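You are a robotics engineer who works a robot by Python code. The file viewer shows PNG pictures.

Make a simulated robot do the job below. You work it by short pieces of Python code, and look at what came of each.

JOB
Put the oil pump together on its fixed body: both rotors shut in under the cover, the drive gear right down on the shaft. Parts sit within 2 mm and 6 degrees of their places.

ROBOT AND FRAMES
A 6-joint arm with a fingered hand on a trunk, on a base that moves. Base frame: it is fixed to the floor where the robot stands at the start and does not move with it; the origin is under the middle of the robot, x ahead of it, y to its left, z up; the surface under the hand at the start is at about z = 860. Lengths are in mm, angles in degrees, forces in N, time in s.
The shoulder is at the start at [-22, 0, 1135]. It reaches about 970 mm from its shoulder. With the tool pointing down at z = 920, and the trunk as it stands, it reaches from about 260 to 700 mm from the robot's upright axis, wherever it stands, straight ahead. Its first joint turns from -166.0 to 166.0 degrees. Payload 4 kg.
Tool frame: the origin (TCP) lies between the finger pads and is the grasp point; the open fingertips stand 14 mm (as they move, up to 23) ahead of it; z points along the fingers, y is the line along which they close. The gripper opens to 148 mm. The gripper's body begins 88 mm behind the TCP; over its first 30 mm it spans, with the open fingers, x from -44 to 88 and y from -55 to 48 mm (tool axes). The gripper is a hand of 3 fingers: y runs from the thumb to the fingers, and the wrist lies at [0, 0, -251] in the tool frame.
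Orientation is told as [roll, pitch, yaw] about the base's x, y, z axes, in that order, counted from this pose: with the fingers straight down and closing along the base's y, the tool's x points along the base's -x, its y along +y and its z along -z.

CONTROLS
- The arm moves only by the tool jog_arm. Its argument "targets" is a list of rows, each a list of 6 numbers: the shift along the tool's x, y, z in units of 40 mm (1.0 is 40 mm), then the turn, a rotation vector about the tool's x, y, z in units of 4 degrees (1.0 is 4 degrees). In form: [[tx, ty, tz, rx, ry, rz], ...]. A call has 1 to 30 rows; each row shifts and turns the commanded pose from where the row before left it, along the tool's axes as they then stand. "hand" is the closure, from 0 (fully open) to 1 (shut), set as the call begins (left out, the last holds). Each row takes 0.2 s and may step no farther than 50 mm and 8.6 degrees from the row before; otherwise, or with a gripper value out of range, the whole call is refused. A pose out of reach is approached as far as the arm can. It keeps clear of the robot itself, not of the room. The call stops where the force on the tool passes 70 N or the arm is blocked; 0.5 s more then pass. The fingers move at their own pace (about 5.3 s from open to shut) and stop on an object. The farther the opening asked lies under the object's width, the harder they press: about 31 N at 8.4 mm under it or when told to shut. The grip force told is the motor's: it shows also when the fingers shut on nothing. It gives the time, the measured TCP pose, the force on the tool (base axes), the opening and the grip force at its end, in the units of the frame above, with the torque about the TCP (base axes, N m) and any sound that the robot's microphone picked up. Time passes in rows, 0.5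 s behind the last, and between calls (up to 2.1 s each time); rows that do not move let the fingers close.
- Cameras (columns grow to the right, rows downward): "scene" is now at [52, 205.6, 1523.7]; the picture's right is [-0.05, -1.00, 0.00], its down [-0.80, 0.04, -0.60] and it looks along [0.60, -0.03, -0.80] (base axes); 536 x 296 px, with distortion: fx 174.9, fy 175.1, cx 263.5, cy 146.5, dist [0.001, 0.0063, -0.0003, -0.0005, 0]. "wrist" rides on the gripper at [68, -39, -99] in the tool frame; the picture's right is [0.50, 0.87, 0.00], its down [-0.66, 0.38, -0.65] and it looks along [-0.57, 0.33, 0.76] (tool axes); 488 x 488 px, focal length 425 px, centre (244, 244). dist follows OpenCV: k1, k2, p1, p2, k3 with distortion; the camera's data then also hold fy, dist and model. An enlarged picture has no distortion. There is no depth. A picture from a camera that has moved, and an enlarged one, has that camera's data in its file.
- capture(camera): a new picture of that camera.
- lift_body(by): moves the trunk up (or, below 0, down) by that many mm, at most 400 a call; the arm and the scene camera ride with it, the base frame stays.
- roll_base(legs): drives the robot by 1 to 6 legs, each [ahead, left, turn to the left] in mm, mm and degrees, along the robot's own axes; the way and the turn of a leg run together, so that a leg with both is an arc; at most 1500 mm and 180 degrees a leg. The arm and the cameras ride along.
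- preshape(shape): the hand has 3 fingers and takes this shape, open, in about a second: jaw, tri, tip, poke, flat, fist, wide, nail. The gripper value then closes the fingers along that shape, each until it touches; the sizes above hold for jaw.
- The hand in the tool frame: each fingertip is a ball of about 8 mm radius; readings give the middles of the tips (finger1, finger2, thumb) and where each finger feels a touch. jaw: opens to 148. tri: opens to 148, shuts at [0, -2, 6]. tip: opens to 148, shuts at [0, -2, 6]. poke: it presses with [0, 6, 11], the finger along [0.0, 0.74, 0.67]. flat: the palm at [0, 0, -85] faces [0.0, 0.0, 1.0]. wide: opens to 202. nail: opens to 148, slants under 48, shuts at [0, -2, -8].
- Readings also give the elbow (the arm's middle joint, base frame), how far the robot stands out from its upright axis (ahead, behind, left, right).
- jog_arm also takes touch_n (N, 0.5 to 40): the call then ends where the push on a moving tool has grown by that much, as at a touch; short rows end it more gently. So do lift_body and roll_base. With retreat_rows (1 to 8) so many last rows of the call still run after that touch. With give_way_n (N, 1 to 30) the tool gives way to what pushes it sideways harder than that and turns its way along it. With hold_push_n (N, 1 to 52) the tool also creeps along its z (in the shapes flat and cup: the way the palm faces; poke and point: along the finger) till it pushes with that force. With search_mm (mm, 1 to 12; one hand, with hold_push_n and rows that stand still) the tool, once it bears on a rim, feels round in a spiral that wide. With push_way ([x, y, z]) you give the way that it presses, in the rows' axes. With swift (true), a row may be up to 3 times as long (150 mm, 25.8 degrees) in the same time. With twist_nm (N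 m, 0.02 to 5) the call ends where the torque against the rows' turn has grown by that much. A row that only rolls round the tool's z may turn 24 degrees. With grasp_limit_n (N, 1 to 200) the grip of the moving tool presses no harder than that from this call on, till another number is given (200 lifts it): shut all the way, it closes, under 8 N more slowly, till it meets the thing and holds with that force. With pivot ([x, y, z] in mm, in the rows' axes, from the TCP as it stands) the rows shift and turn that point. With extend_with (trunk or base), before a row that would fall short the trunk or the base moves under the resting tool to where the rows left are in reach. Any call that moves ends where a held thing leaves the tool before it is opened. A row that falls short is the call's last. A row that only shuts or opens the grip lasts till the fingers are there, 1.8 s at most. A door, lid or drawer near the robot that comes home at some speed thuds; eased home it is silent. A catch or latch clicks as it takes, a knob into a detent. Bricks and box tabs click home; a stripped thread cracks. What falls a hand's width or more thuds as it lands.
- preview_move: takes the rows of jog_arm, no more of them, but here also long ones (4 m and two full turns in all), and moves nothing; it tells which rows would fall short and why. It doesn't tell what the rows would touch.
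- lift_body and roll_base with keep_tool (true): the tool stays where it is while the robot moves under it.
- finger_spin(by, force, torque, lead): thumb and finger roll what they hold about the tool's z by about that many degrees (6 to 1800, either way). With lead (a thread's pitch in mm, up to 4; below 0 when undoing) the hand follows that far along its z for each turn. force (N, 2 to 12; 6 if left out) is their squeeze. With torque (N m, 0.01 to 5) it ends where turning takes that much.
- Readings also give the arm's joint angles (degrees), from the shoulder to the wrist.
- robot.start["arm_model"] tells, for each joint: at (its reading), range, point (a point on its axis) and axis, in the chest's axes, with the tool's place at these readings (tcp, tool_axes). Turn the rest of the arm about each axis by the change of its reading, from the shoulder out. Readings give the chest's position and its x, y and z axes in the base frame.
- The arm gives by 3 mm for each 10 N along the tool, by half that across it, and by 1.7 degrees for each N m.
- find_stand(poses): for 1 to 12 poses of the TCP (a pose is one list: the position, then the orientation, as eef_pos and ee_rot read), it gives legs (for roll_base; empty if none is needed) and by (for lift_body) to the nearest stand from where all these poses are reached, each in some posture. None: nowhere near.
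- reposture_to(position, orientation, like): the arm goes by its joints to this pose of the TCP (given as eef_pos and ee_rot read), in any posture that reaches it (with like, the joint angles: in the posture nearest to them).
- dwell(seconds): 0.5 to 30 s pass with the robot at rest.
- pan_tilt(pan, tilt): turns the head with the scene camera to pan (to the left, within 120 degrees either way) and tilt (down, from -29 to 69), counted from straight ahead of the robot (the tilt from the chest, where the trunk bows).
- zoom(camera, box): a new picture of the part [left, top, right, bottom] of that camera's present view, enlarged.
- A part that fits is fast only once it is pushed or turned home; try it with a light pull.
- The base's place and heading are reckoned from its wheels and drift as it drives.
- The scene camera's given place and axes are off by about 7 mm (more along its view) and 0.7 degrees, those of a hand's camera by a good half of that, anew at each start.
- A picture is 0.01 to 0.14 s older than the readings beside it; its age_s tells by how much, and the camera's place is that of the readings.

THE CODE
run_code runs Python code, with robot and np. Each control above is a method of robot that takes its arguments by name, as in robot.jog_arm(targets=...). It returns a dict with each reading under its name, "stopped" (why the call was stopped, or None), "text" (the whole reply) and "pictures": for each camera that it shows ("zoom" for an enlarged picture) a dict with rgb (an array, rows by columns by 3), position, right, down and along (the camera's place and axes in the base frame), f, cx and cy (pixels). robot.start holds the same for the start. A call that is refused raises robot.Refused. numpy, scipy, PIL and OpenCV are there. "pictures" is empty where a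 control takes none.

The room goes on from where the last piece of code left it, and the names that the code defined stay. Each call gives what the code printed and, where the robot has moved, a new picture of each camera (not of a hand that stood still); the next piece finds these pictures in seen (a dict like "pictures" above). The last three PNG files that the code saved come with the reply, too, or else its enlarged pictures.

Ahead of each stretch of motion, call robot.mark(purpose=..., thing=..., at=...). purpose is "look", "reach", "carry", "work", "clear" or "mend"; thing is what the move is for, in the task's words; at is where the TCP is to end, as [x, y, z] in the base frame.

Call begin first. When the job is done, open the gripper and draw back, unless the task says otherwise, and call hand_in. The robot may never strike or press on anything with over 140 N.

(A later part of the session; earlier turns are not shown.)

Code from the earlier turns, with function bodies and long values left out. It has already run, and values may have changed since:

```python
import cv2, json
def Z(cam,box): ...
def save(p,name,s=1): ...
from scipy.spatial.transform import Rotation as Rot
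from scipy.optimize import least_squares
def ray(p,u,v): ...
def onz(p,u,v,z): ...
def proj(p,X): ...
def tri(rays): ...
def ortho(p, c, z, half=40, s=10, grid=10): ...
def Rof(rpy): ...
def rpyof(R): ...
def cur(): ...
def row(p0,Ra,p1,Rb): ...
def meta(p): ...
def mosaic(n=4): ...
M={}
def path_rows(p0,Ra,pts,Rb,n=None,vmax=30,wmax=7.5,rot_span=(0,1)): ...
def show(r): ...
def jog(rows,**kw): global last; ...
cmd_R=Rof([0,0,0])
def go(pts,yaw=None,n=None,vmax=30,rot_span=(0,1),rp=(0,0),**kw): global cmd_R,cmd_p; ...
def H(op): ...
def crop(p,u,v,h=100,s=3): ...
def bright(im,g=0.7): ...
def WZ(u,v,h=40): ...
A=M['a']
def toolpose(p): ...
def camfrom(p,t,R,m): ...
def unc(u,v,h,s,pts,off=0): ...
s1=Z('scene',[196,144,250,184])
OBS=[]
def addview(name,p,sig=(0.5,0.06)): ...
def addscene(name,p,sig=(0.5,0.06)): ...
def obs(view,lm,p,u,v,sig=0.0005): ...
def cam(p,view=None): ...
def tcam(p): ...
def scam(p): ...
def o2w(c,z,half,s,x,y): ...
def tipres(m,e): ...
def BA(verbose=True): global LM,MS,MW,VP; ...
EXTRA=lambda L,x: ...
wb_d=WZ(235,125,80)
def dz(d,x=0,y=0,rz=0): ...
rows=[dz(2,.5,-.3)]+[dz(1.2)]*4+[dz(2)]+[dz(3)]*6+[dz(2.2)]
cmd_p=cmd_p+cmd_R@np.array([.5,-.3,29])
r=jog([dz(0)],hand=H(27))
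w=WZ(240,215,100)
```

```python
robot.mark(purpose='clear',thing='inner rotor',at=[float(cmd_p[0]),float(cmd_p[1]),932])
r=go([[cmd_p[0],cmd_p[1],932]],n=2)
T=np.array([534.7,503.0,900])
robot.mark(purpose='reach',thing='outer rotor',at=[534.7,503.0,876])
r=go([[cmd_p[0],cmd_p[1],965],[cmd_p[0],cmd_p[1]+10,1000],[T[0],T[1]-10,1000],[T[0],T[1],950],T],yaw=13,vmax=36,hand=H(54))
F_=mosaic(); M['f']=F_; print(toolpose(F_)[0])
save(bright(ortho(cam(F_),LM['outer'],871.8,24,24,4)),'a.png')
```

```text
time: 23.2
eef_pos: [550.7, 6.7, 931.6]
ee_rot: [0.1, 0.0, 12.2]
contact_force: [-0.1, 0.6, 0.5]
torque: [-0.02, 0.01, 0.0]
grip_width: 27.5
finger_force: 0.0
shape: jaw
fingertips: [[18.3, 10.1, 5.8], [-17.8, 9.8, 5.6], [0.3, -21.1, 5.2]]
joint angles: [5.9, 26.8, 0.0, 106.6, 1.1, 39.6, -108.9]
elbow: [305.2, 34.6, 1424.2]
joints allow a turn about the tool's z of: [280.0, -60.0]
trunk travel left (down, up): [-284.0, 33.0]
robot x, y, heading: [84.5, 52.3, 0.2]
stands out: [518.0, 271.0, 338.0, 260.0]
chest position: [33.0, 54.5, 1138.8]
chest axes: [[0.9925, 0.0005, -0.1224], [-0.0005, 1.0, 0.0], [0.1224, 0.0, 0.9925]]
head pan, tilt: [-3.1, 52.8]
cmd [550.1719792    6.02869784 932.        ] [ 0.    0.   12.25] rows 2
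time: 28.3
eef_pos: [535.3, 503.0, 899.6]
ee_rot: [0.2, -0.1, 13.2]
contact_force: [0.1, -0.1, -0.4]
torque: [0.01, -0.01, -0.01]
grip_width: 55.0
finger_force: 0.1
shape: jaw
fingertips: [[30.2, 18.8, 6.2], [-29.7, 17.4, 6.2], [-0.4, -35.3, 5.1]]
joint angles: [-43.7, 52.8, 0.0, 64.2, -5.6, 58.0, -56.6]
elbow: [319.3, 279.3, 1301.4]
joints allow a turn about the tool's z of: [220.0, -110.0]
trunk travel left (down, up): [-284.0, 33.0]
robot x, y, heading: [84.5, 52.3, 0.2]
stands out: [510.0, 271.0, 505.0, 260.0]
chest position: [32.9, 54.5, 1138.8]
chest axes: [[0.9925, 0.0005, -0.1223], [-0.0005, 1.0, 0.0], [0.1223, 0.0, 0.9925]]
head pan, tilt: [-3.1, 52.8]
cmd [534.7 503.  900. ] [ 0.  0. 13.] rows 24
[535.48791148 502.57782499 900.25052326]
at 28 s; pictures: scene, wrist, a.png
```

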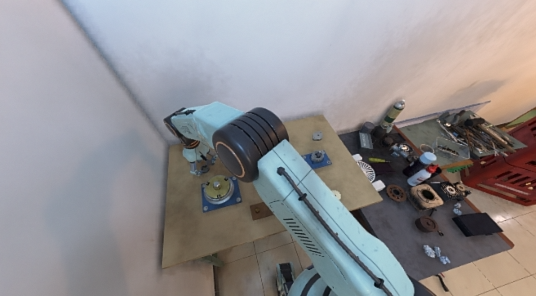

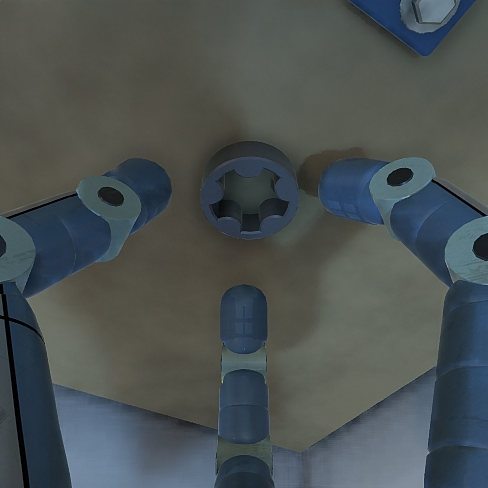

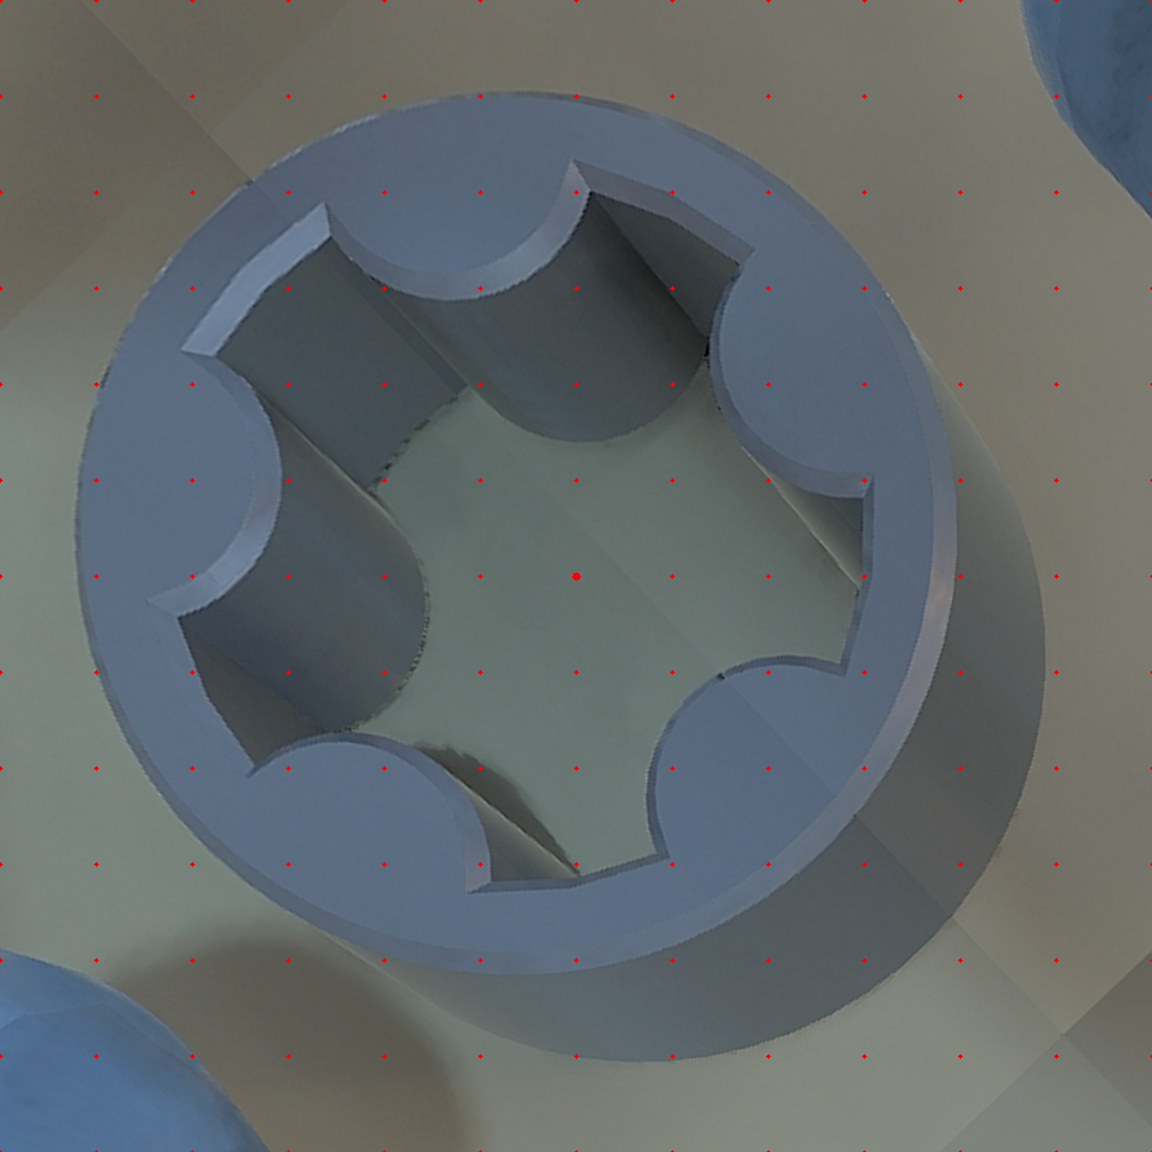

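```python
c0=LM['outer'].copy(); qF=cam(F_); qA=cam(A,'A')
cus=np.array([o2w(c0,871.8,24,24,*xy) for xy in [(325,202),(573,159),(755,250),(873,476),(846,675),(668,857),(467,892),(247,776),(148,600),(183,351)]])
oc=cus.mean(0); d=cus-oc; print(oc,np.linalg.norm(d,axis=1).round(2),(np.degrees(np.arctan2(d[:,1],d[:,0]))%72).round(1))
t,R=toolpose(F_); print('before: in tool',R.T@(oc-t))
addview('F',F_); obs('F','outer',qF,*proj(qF,oc),.0003)
OBS[:]=[o for o in OBS if o[:2]!=('A','outer')]; obs('A','outer',qA,*proj(qA,o2w(c0,871.8,24,20,474,475)),.0004)
MW_old=MW.copy(); LM_old=dict(LM); VP_old=dict(VP)
BA(False); print({k:LM[k].round(2) for k in ('outer','inner','shaft','d1','d2','po0')})
t,R=VP['F'][2:]; print('in tool',R.T@(LM['outer']-t))
t,R=VP['E'][2:]; print('shaft in tool at E',R.T@(LM['shaft']-t))
sf=Z('scene',[176,146,232,184]); save(sf,'a.png',2)
```

```text
[536.76236224 505.76897193 871.8       ] [15.44 15.44 15.35 15.32 15.41 15.39 15.44 15.14 15.35 15.36] [29.7 62.  30.  61.5 29.9 61.6 29.6 62.  29.9 62. ]
before: in tool [-1.95393953  2.74665406 28.45835429]
wrist [ 7.87 -6.06 -3.16  0.2   0.5  -0.3 ] [0.46 0.32 0.81 0.08 0.07 0.08] 
scene [ -2.4   -3.55 -16.94   0.08  -0.16   0.5 ] [1.95 2.57 1.44 0.19 0.14 0.09] cost 37.5217004779887 tip [0.56 1.34 0.36]
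W0 [ 0.16  0.78  0.71  0.02 -0.01  0.04]
A [-0.03 -0.44  0.06 -0.01 -0.01  0.  ]
B [ 0.48 -0.05  0.12  0.03 -0.    0.01]
S0 [ 0.51  0.26  0.03  0.03 -0.04  0.  ]
S1 [-0.12  0.05  0.05  0.01  0.02  0.  ]
C [ 0.4   0.07  0.02 -0.   -0.   -0.  ]
D [ 0.06  0.19  0.3  -0.   -0.    0.01]
S2 [ 0.01 -0.08  0.02 -0.02 -0.   -0.01]
E [-0.44  0.3  -0.27  0.02  0.   -0.02]
F [-0.56 -0.32 -0.42 -0.    0.    0.  ]
big [(('S1', 'cb1'), np.float64(-2.9))]
{'outer': array([535.31, 504.72, 871.9 ]), 'inner': array([600.99, 394.55, 871.91]), 'shaft': array([551.44,   3.18, 929.84]), 'd1': array([541.73,  28.89, 910.55]), 'd2': array([566.63, -17.62, 910.55]), 'po0': array([545.6 ,  -7.23, 899.82])}
in tool [-0.91843724  2.23972172 27.93458609]
shaft in tool at E [-0.18691734 -3.2388227  18.78044144]
at 28 s; pictures: a.png
```

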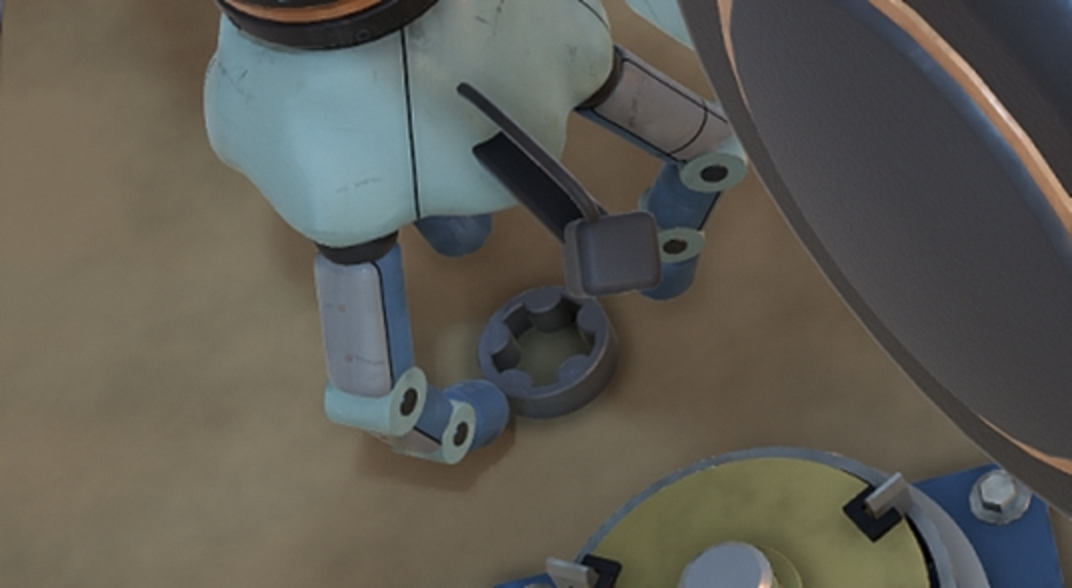

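```python
T=cmd_p+cmd_R@np.array([-1.0,2.3,23.9])
r=go([T+[0,0,12],T],vmax=12,hand=H(46))
if not r.get('touch'):
    r=jog([dz(0)],hand=1.0,grasp_limit_n=12); show(r)
w_o0=WZ(244,235,75); save(bright(w_o0['rgb']),'a.png',2); print(toolpose(w_o0)[0])
save(bright(ortho(tcam(w_o0),[0,0],4,24,20,4)),'b.png')
```

```text
time: 29.4
eef_pos: [535.9, 504.6, 875.5]
ee_rot: [0.2, 0.0, 13.2]
contact_force: [-1.0, 0.0, -0.8]
torque: [0.02, 0.01, 0.0]
grip_width: 46.5
finger_force: 0.0
shape: jaw
fingertips: [[26.3, 14.4, 4.9], [-25.8, 14.9, 4.9], [0.7, -31.4, 5.9]]
joint angles: [-43.7, 55.2, 0.0, 63.6, -5.7, 56.3, -56.5]
elbow: [321.5, 282.0, 1285.6]
joints allow a turn about the tool's z of: [220.0, -110.0]
trunk travel left (down, up): [-284.0, 33.0]
robot x, y, heading: [84.5, 52.3, 0.2]
stands out: [509.0, 271.0, 508.0, 260.0]
chest position: [32.9, 54.5, 1138.8]
chest axes: [[0.9925, 0.0005, -0.1223], [-0.0005, 1.0, 0.0], [0.1223, 0.0, 0.9925]]
head pan, tilt: [-3.1, 52.8]
cmd [535.15698264 505.4660022  876.1       ] [ 0.  0. 13.] rows 3
time: 30.6
eef_pos: [535.8, 504.6, 875.4]
ee_rot: [0.2, -0.1, 13.2]
contact_force: [0.5, 0.2, -0.2]
mean force: [0.12, -0.15, 0.21]
torque: [-0.05, 0.0, 0.02]
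grip_width: 35.0
finger_force: 12.1
shape: jaw
fingertips: [[21.4, 11.5, 5.5], [-19.4, 11.2, 4.4], [-0.7, -22.7, 4.6]]
touch: [[17.0, 9.2, 4.7], [-15.0, 8.5, 5.5], [1.2, -18.5, 3.9]]
joint angles: [-43.7, 55.1, 0.0, 63.6, -5.7, 56.3, -56.5]
elbow: [321.5, 282.0, 1285.6]
joints allow a turn about the tool's z of: [220.0, -110.0]
trunk travel left (down, up): [-284.0, 33.0]
robot x, y, heading: [84.5, 52.3, 0.2]
stands out: [509.0, 271.0, 508.0, 260.0]
chest position: [32.9, 54.5, 1138.8]
chest axes: [[0.9925, 0.0005, -0.1223], [-0.0005, 1.0, 0.0], [0.1223, 0.0001, 0.9925]]
head pan, tilt: [-3.1, 52.8]
[535.61300967 504.49684398 876.32529807]
at 31 s; pictures: scene, wrist, a.png, b.png
```

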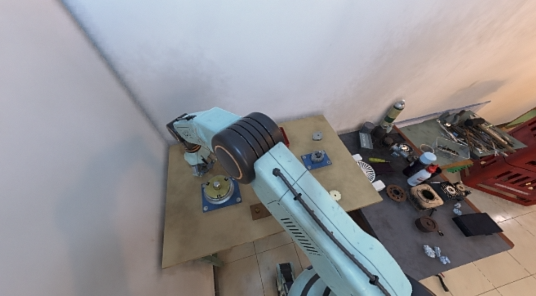

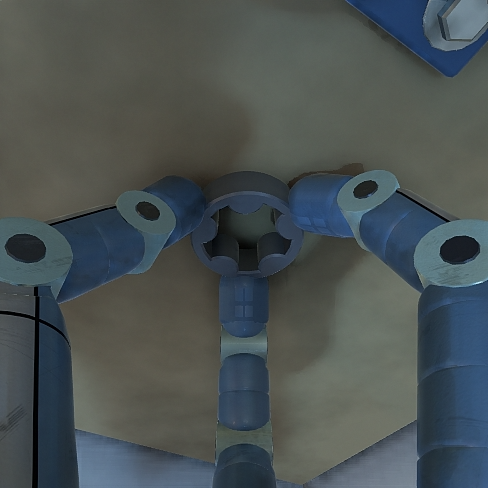

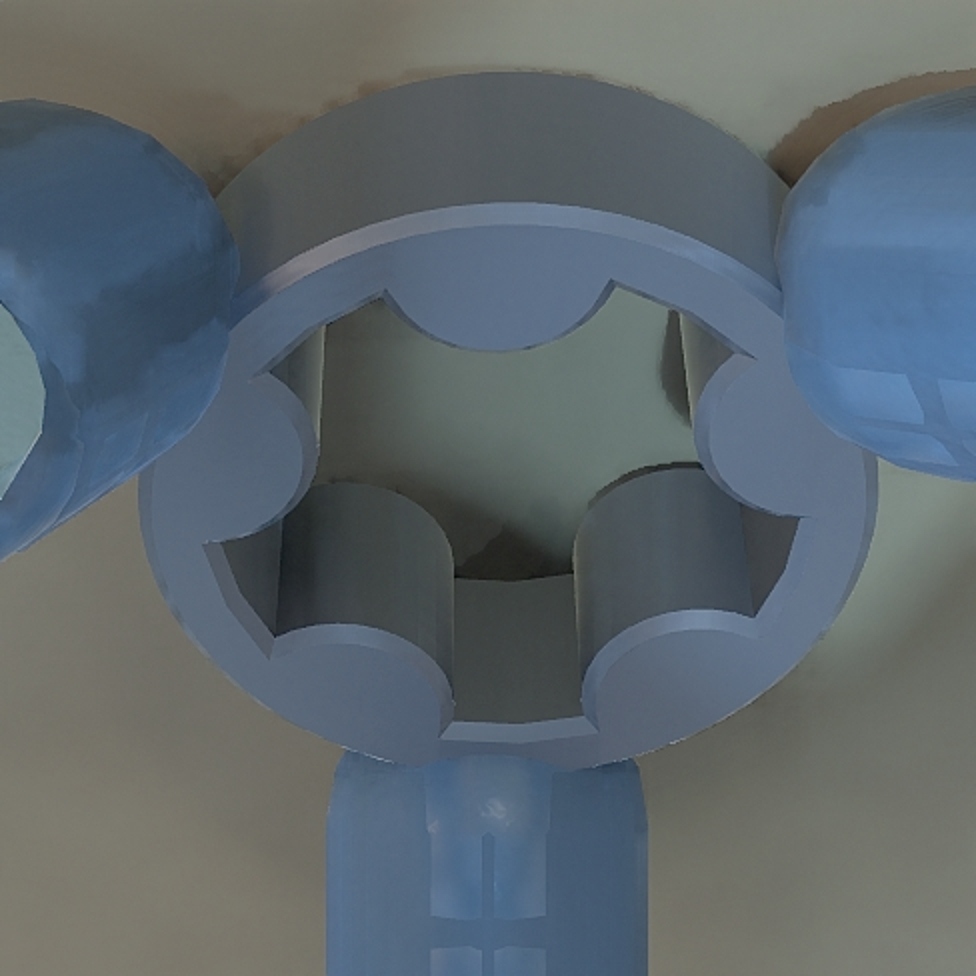

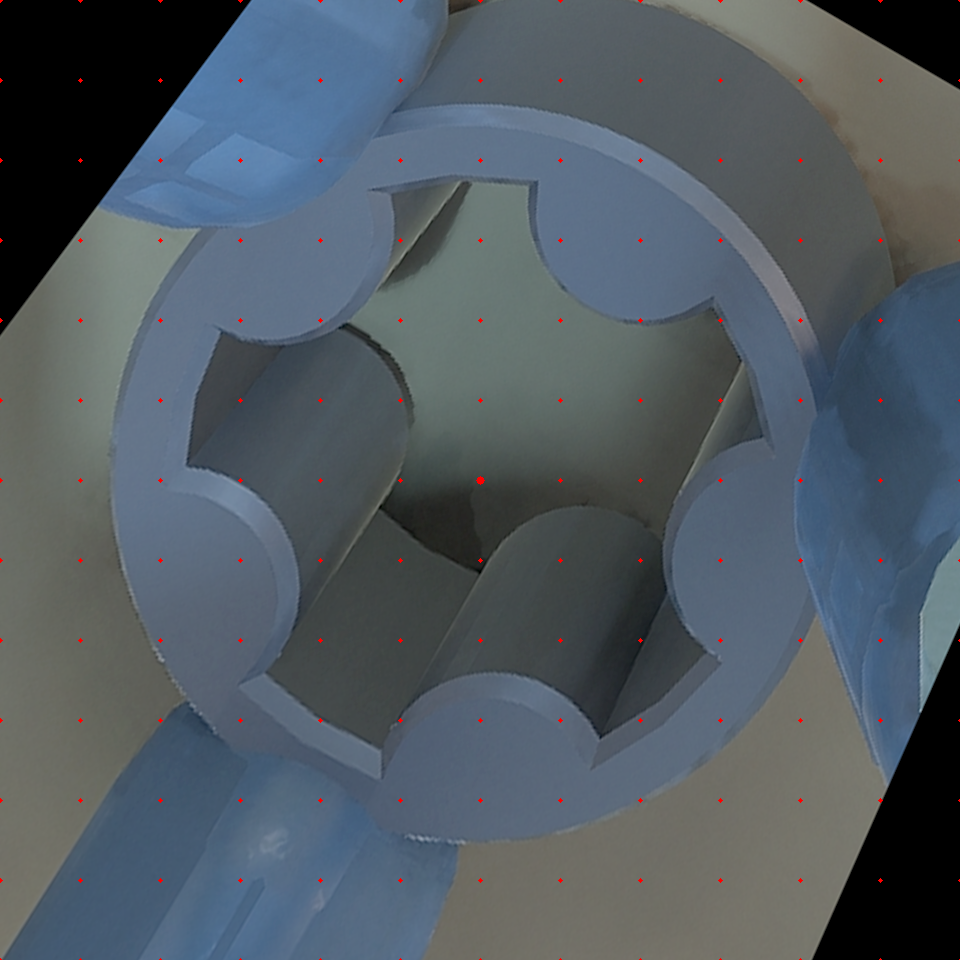

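```python
PO=LM['shaft'][:2]+2.1*np.array([np.cos(np.radians(102.2)),np.sin(np.radians(102.2))])
robot.mark(purpose='carry',thing='outer rotor',at=[float(PO[0]),float(PO[1]),920])
r=go([cmd_p+[0,0,10]],n=2)
w_o1=WZ(244,235,75); print(toolpose(w_o1)[0])
save(bright(ortho(tcam(w_o1),[0,0],4,24,20,4)),'b.png')
```

```text
time: 31.4
eef_pos: [534.9, 505.6, 885.2]
ee_rot: [0.2, -0.1, 13.2]
contact_force: [0.8, -0.4, -0.4]
torque: [0.0, -0.02, 0.01]
grip_width: 34.4
finger_force: 11.5
shape: jaw
fingertips: [[21.4, 11.5, 5.5], [-19.4, 11.2, 4.4], [-0.7, -22.7, 4.6]]
touch: [[17.0, 10.1, 4.9], [-15.0, 8.6, 5.3], [1.1, -18.3, 4.7]]
joint angles: [-43.8, 54.3, 0.0, 63.6, -5.7, 57.0, -56.5]
elbow: [319.7, 282.0, 1293.4]
joints allow a turn about the tool's z of: [220.0, -110.0]
trunk travel left (down, up): [-284.0, 33.0]
robot x, y, heading: [84.5, 52.3, 0.2]
stands out: [509.0, 271.0, 508.0, 260.0]
chest position: [32.9, 54.5, 1138.8]
chest axes: [[0.9925, 0.0005, -0.1223], [-0.0005, 1.0, 0.0], [0.1223, 0.0001, 0.9925]]
head pan, tilt: [-3.1, 52.8]
cmd [535.15698264 505.4660022  886.1       ] [ 0.  0. 13.] rows 2
[535.00516212 504.83273852 885.54022483]
at 31 s; pictures: scene, wrist, b.png
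```

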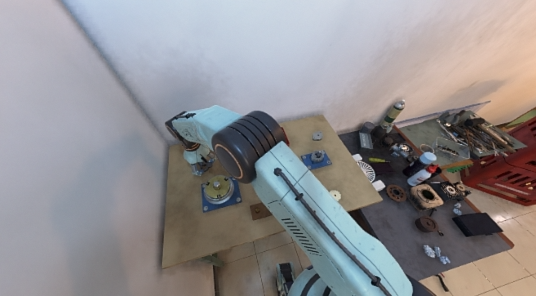

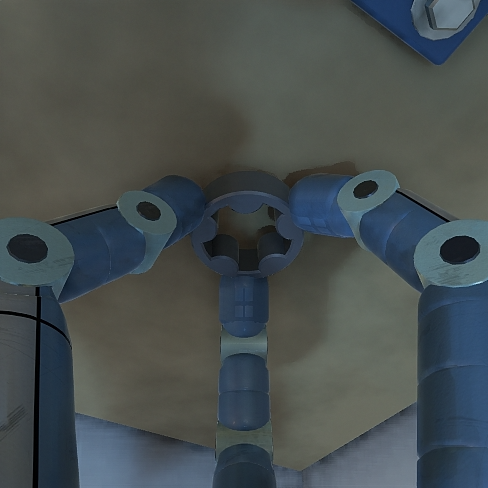

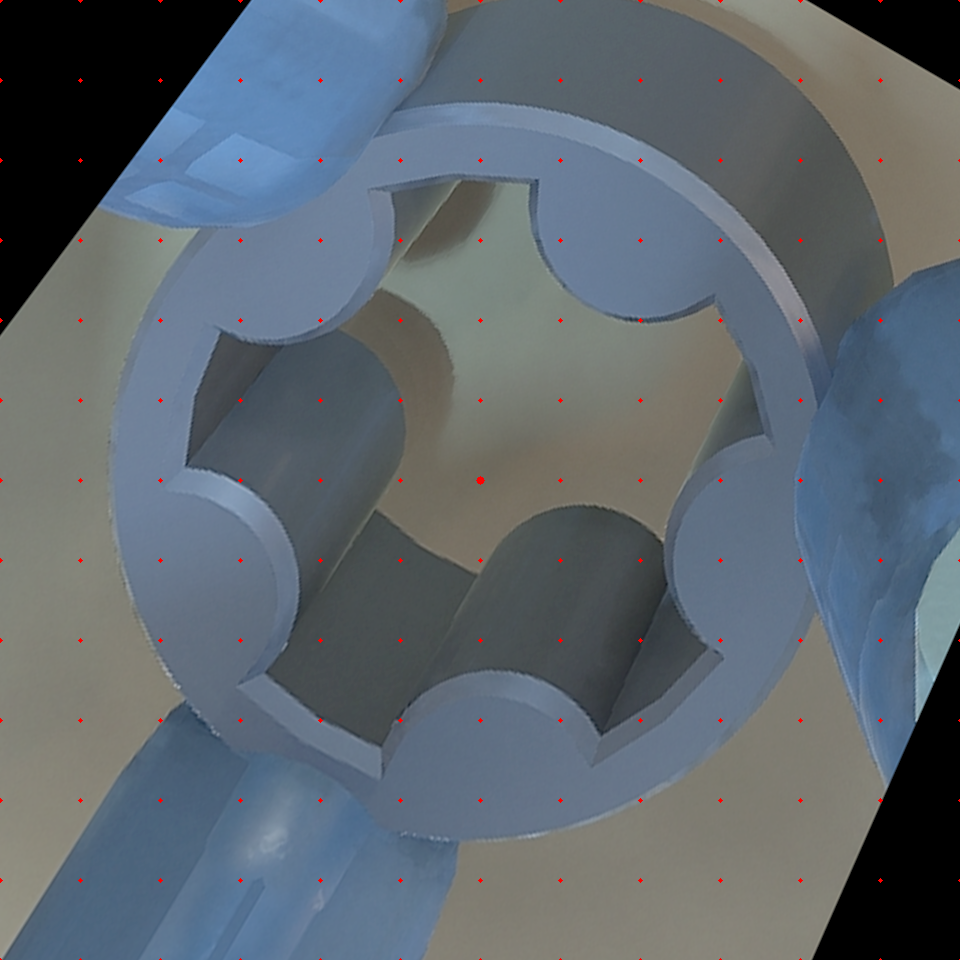

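```python
T=np.array([PO[0]+0.2,PO[1]-0.2,975])
r=go([[cmd_p[0],cmd_p[1],985],[T[0],T[1]+20,1000],T],yaw=-2.1,vmax=32)
G_=mosaic(); M['g']=G_; print(toolpose(G_)[0])
save(bright(crop(G_,970,740,420,1.6),.8),'a.png')
save(bright(ortho(tcam(G_),[0,0],4,24,20,4)),'b.png')
save(bright(ortho(cam(G_),LM['shaft'],911.9,32,18,4)),'c.png')
```

```text
time: 36.4
eef_pos: [551.9, 4.5, 974.8]
ee_rot: [0.1, 0.1, -1.9]
contact_force: [0.0, 0.7, -1.0]
torque: [0.01, 0.01, 0.0]
grip_width: 34.7
finger_force: 12.0
shape: jaw
fingertips: [[21.4, 11.5, 5.5], [-20.0, 12.5, 5.4], [-0.7, -22.7, 4.6]]
touch: [[17.0, 9.6, 5.9], [-14.7, 10.5, 5.5], [1.2, -17.9, 4.5]]
joint angles: [6.2, 22.7, 0.0, 104.9, 1.2, 45.5, -95.0]
elbow: [281.2, 35.6, 1442.0]
joints allow a turn about the tool's z of: [260.0, -70.0]
trunk travel left (down, up): [-284.0, 33.0]
robot x, y, heading: [84.5, 52.3, 0.2]
stands out: [528.0, 271.0, 338.0, 260.0]
chest position: [32.9, 54.5, 1138.8]
chest axes: [[0.9925, 0.0005, -0.1224], [-0.0005, 1.0, 0.0], [0.1224, 0.0, 0.9925]]
head pan, tilt: [-3.1, 52.8]
cmd [551.19170007   5.02818124 975.        ] [ 0.   0.  -2.1] rows 24
[550.99821101   4.45311855 974.89134603]
at 36 s; pictures: scene, wrist, a.png, b.png, c.png
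```

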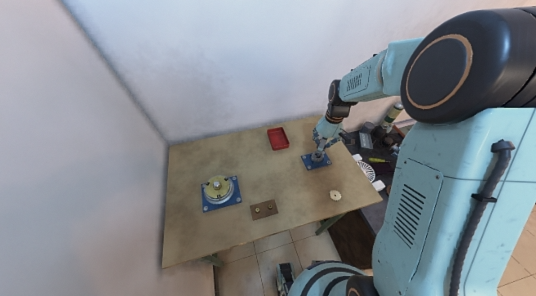

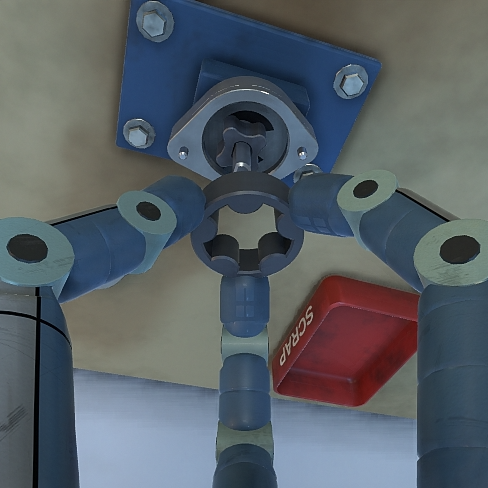

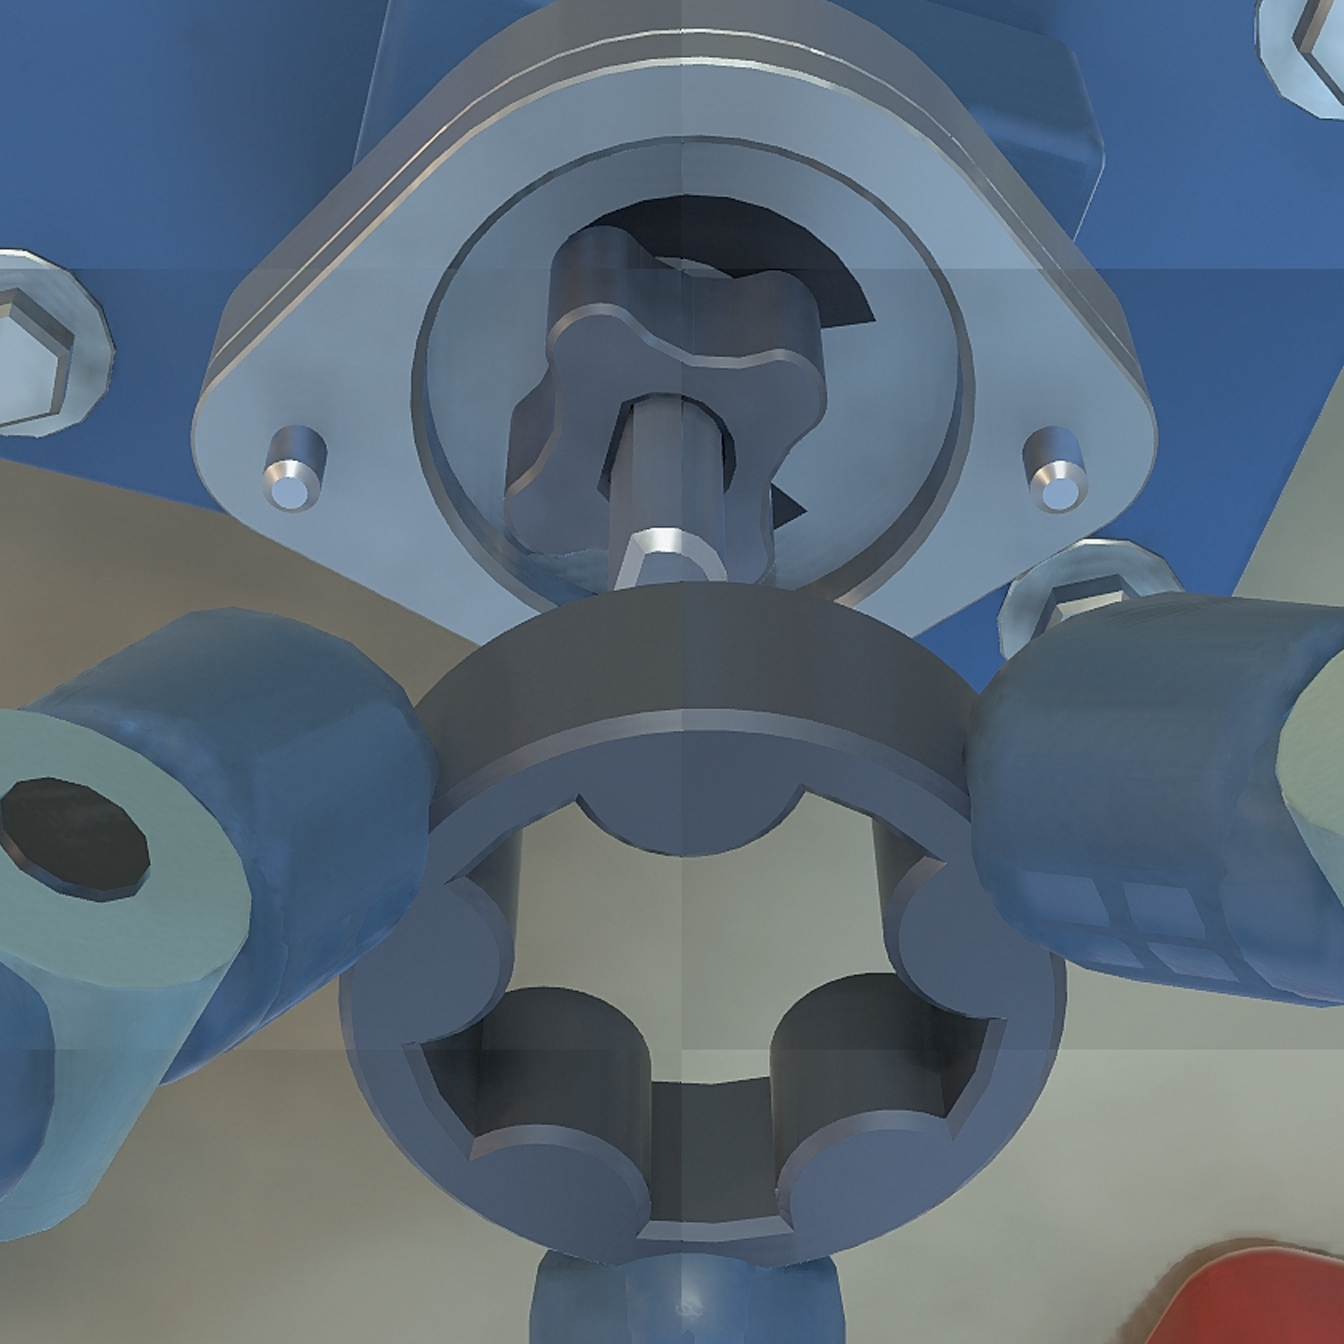

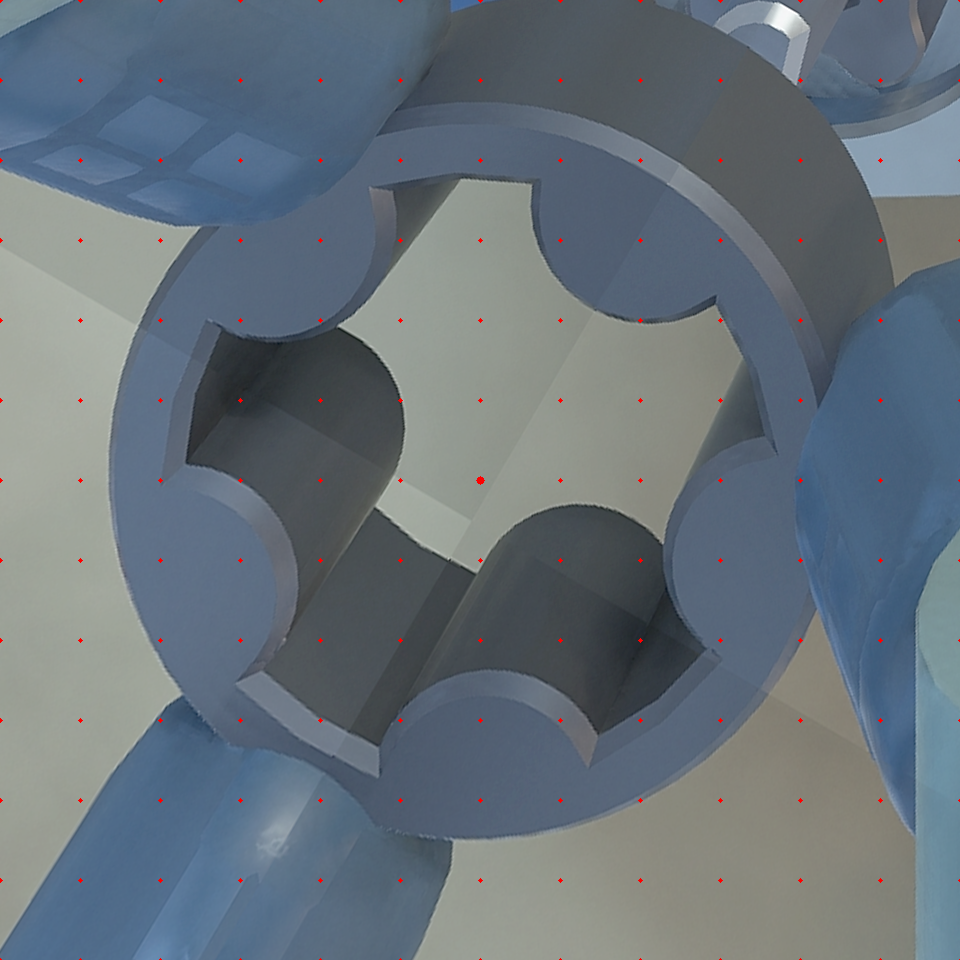

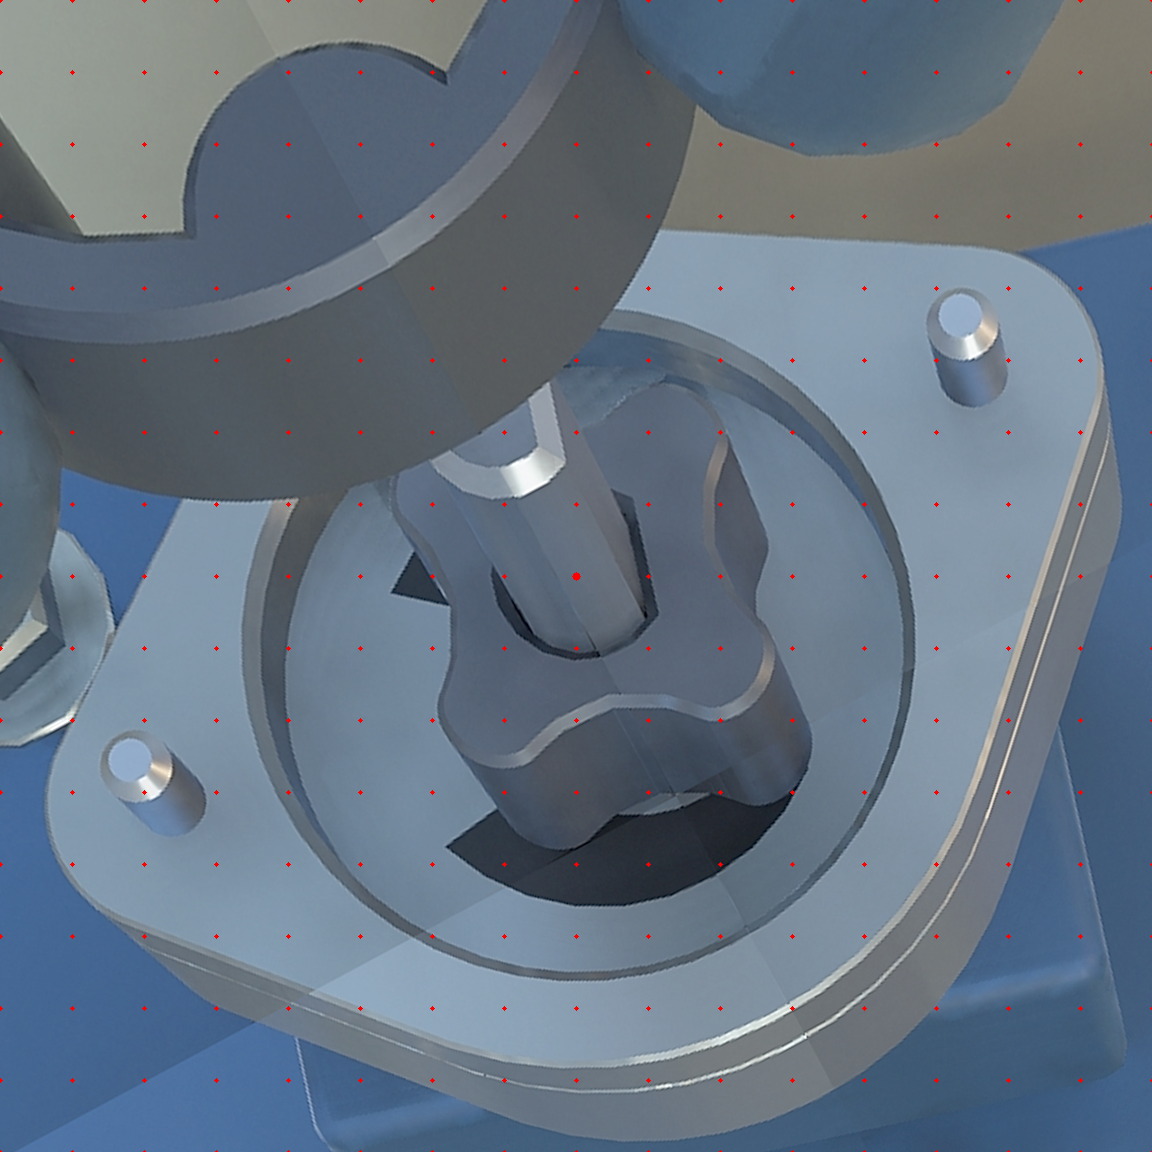

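```python
addview('G',G_)
for l,xy in dict(d2=(289.5,492.5),d1=(1061,494),po3=(876,321),po6=(808,511)).items(): obs('G',l,G_,*unc(970,740,420,1.6,[xy])[0],.0003)
cus_uv=proj(qF,cus)
BA(False)
qF2=cam(F_,'F'); cus2=np.array([onz(qF2,*uv,LM['outer'][2]) for uv in cus_uv]); rc=np.linalg.norm(cus2-cus2.mean(0),axis=1).mean(); print('cusp r',rc)
def pnp(q,P,uv,x0,tilt=None):
    def f(x):
        R=Rot.from_euler('zxy',[x[3],x[4],x[5]],degrees=True).as_matrix()
        e=(proj(q,P@R.T+x[:3])-uv).ravel()
        return e if tilt is None else np.r_[e,x[4:6]/tilt]
    s=least_squares(f,x0,loss='soft_l1'); return s.x,np.abs(s.fun).max()
ang=np.radians([k*72+s*19.95 for k in range(5) for s in (-1,1)]); PC=np.stack([rc*np.cos(ang),rc*np.sin(ang),0*ang],1)
uvG=np.array(unc(970,740,420,1.6,[(578,794),(803,783),(948,863),(1007,1019),(952,1139),(796,1231),(636,1238),(470,1161),(403,1044),(443,883)]))
xo,e=pnp(tcam(G_),PC,uvG,[0,0,4,-32,0,0]); print('outer in tool',xo.round(2),e)
t,R=VP['G'][2:]; ZB=LM['po0'][2]+5.0
qG=cam(G_,'G'); rim=np.array([onz(qG,*uv,ZB) for uv in unc(970,740,420,1.6,[(411,390),(974,400),(695,135),(535,610),(858,611),(500,205),(893,210)])])
s=least_squares(lambda x:np.linalg.norm(rim[:,:2]-x[:2],axis=1)-x[2],[550,5,19]); print(s.x,s.fun.round(2),s.x[:2]-LM['shaft'][:2],ZB)
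PO=LM['shaft'][:2]+2.1*np.array([np.cos(np.radians(102.2)),np.sin(np.radians(102.2))])
print('pocket in tool',R.T@(np.r_[PO,ZB]-t),rpyof(R))
im=bright(ortho(qG,PO,ZB,24,20,4)); cv2.circle(im,(480,480),int(19.45*20),(255,255,0),1); save(im,'a.png')
```

```text
wrist [ 7.93 -6.08 -3.24  0.2   0.5  -0.29] [0.44 0.32 0.79 0.08 0.07 0.07] 
scene [ -2.5   -3.61 -17.22   0.08  -0.15   0.51] [1.95 2.57 1.35 0.19 0.14 0.09] cost 37.96391487612646 tip [0.57 1.36 0.36]
W0 [ 0.11  0.75  0.74  0.02 -0.01  0.04]
A [-0.04 -0.46  0.06 -0.01 -0.01  0.  ]
B [ 0.49 -0.08  0.12  0.03 -0.    0.01]
S0 [ 0.5   0.25  0.04  0.03 -0.04  0.  ]
S1 [-0.12  0.06  0.05  0.01  0.02  0.  ]
C [ 0.41  0.07  0.02 -0.   -0.   -0.  ]
D [ 0.05  0.06  0.33 -0.01 -0.    0.01]
S2 [ 0.01 -0.08  0.02 -0.02 -0.   -0.01]
E [-0.44  0.18 -0.28  0.01  0.   -0.02]
F [-0.55 -0.3  -0.41 -0.    0.    0.  ]
G [ 0.02  0.28 -0.03  0.01 -0.    0.  ]
big [(('S1', 'cb1'), np.float64(-2.8))]
cusp r 15.363785020175403
outer in tool [  0.53   0.2    3.25 -33.08   0.28  -0.28] 1.145590847405515
[550.8706209    5.18964794  19.61844505] [-0.05 -0.23  0.06 -0.14  0.27  0.1  -0.01] [-0.53878407  2.15331881] 904.8492754108474
pocket in tool [-0.09697681  0.21382284 70.01699269] [ 0.11489951  0.13014906 -1.91416798]
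at 36 s; pictures: a.png
```

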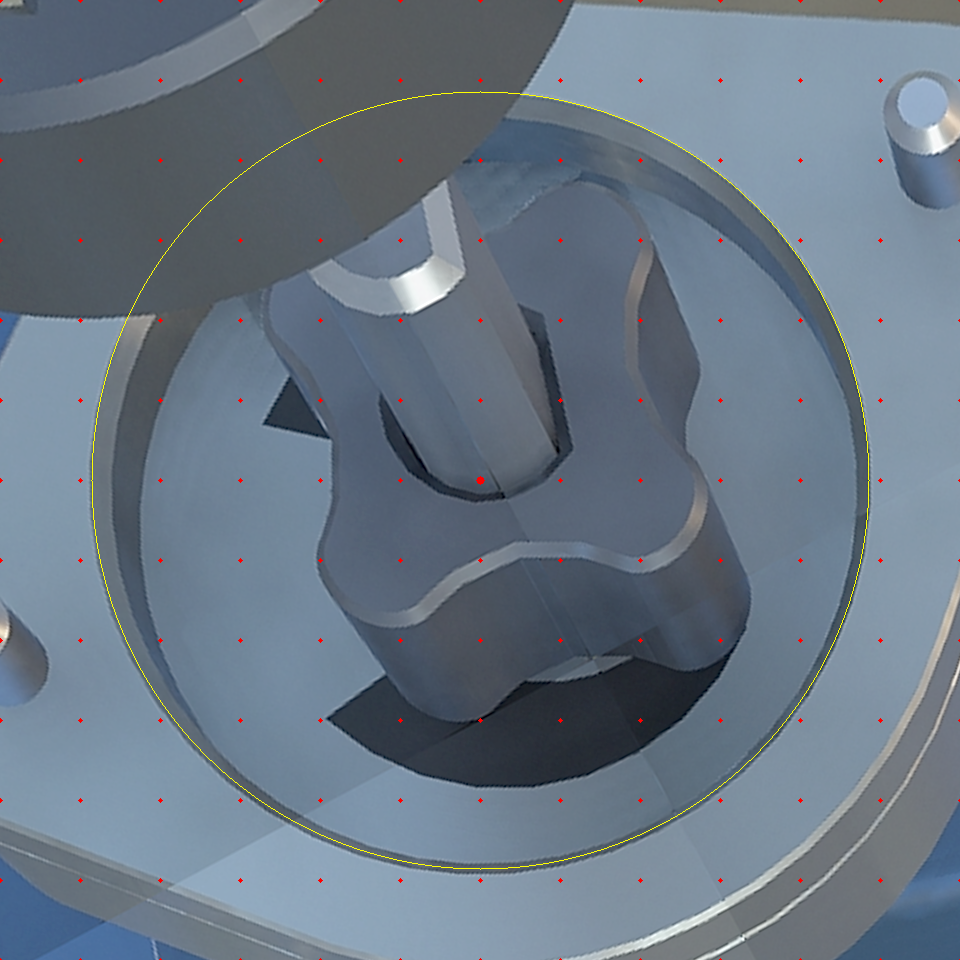

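```python
T=cmd_p+cmd_R@np.array([-0.25,0,44])
r=go([T],yaw=-3.1,vmax=16)
H_=mosaic(); M['h']=H_; print(toolpose(H_)[0])
save(bright(crop(H_,970,800,420,1.6),.8),'a.png')
save(np.hstack([crop(H_,*proj(cam(H_),LM[l]).round(),80,3) for l in ('pb3','pb1')]),'b.png'); bl=[proj(cam(H_),LM[l]).round() for l in ('pb3','pb1')]; print(bl)
```

```text
time: 37.5
eef_pos: [552.8, 3.7, 931.2]
ee_rot: [0.0, -0.2, -2.9]
contact_force: [0.2, 0.1, -0.4]
torque: [0.0, 0.0, -0.01]
grip_width: 34.7
finger_force: 11.5
shape: jaw
fingertips: [[21.4, 11.5, 5.5], [-20.0, 12.5, 5.4], [-0.7, -22.7, 4.6]]
touch: [[16.9, 9.8, 4.9], [-14.7, 10.1, 4.9], [1.1, -17.5, 5.9]]
joint angles: [6.1, 27.0, 0.0, 106.6, 1.4, 39.3, -94.2]
elbow: [302.9, 35.3, 1423.7]
joints allow a turn about the tool's z of: [260.0, -80.0]
trunk travel left (down, up): [-284.0, 33.0]
robot x, y, heading: [84.5, 52.3, 0.2]
stands out: [529.0, 271.0, 338.0, 260.0]
chest position: [33.1, 54.5, 1138.8]
chest axes: [[0.9925, 0.0005, -0.1225], [-0.0005, 1.0, 0.0], [0.1225, 0.0, 0.9925]]
head pan, tilt: [-3.1, 52.8]
cmd [551.44153217   5.01902031 931.        ] [ 0.   0.  -3.1] rows 4
[552.04035717   3.52412193 931.64276602]
[array([498., 730.]), array([1517.,  484.])]
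at 38 s; pictures: scene, wrist, a.png, b.png
```

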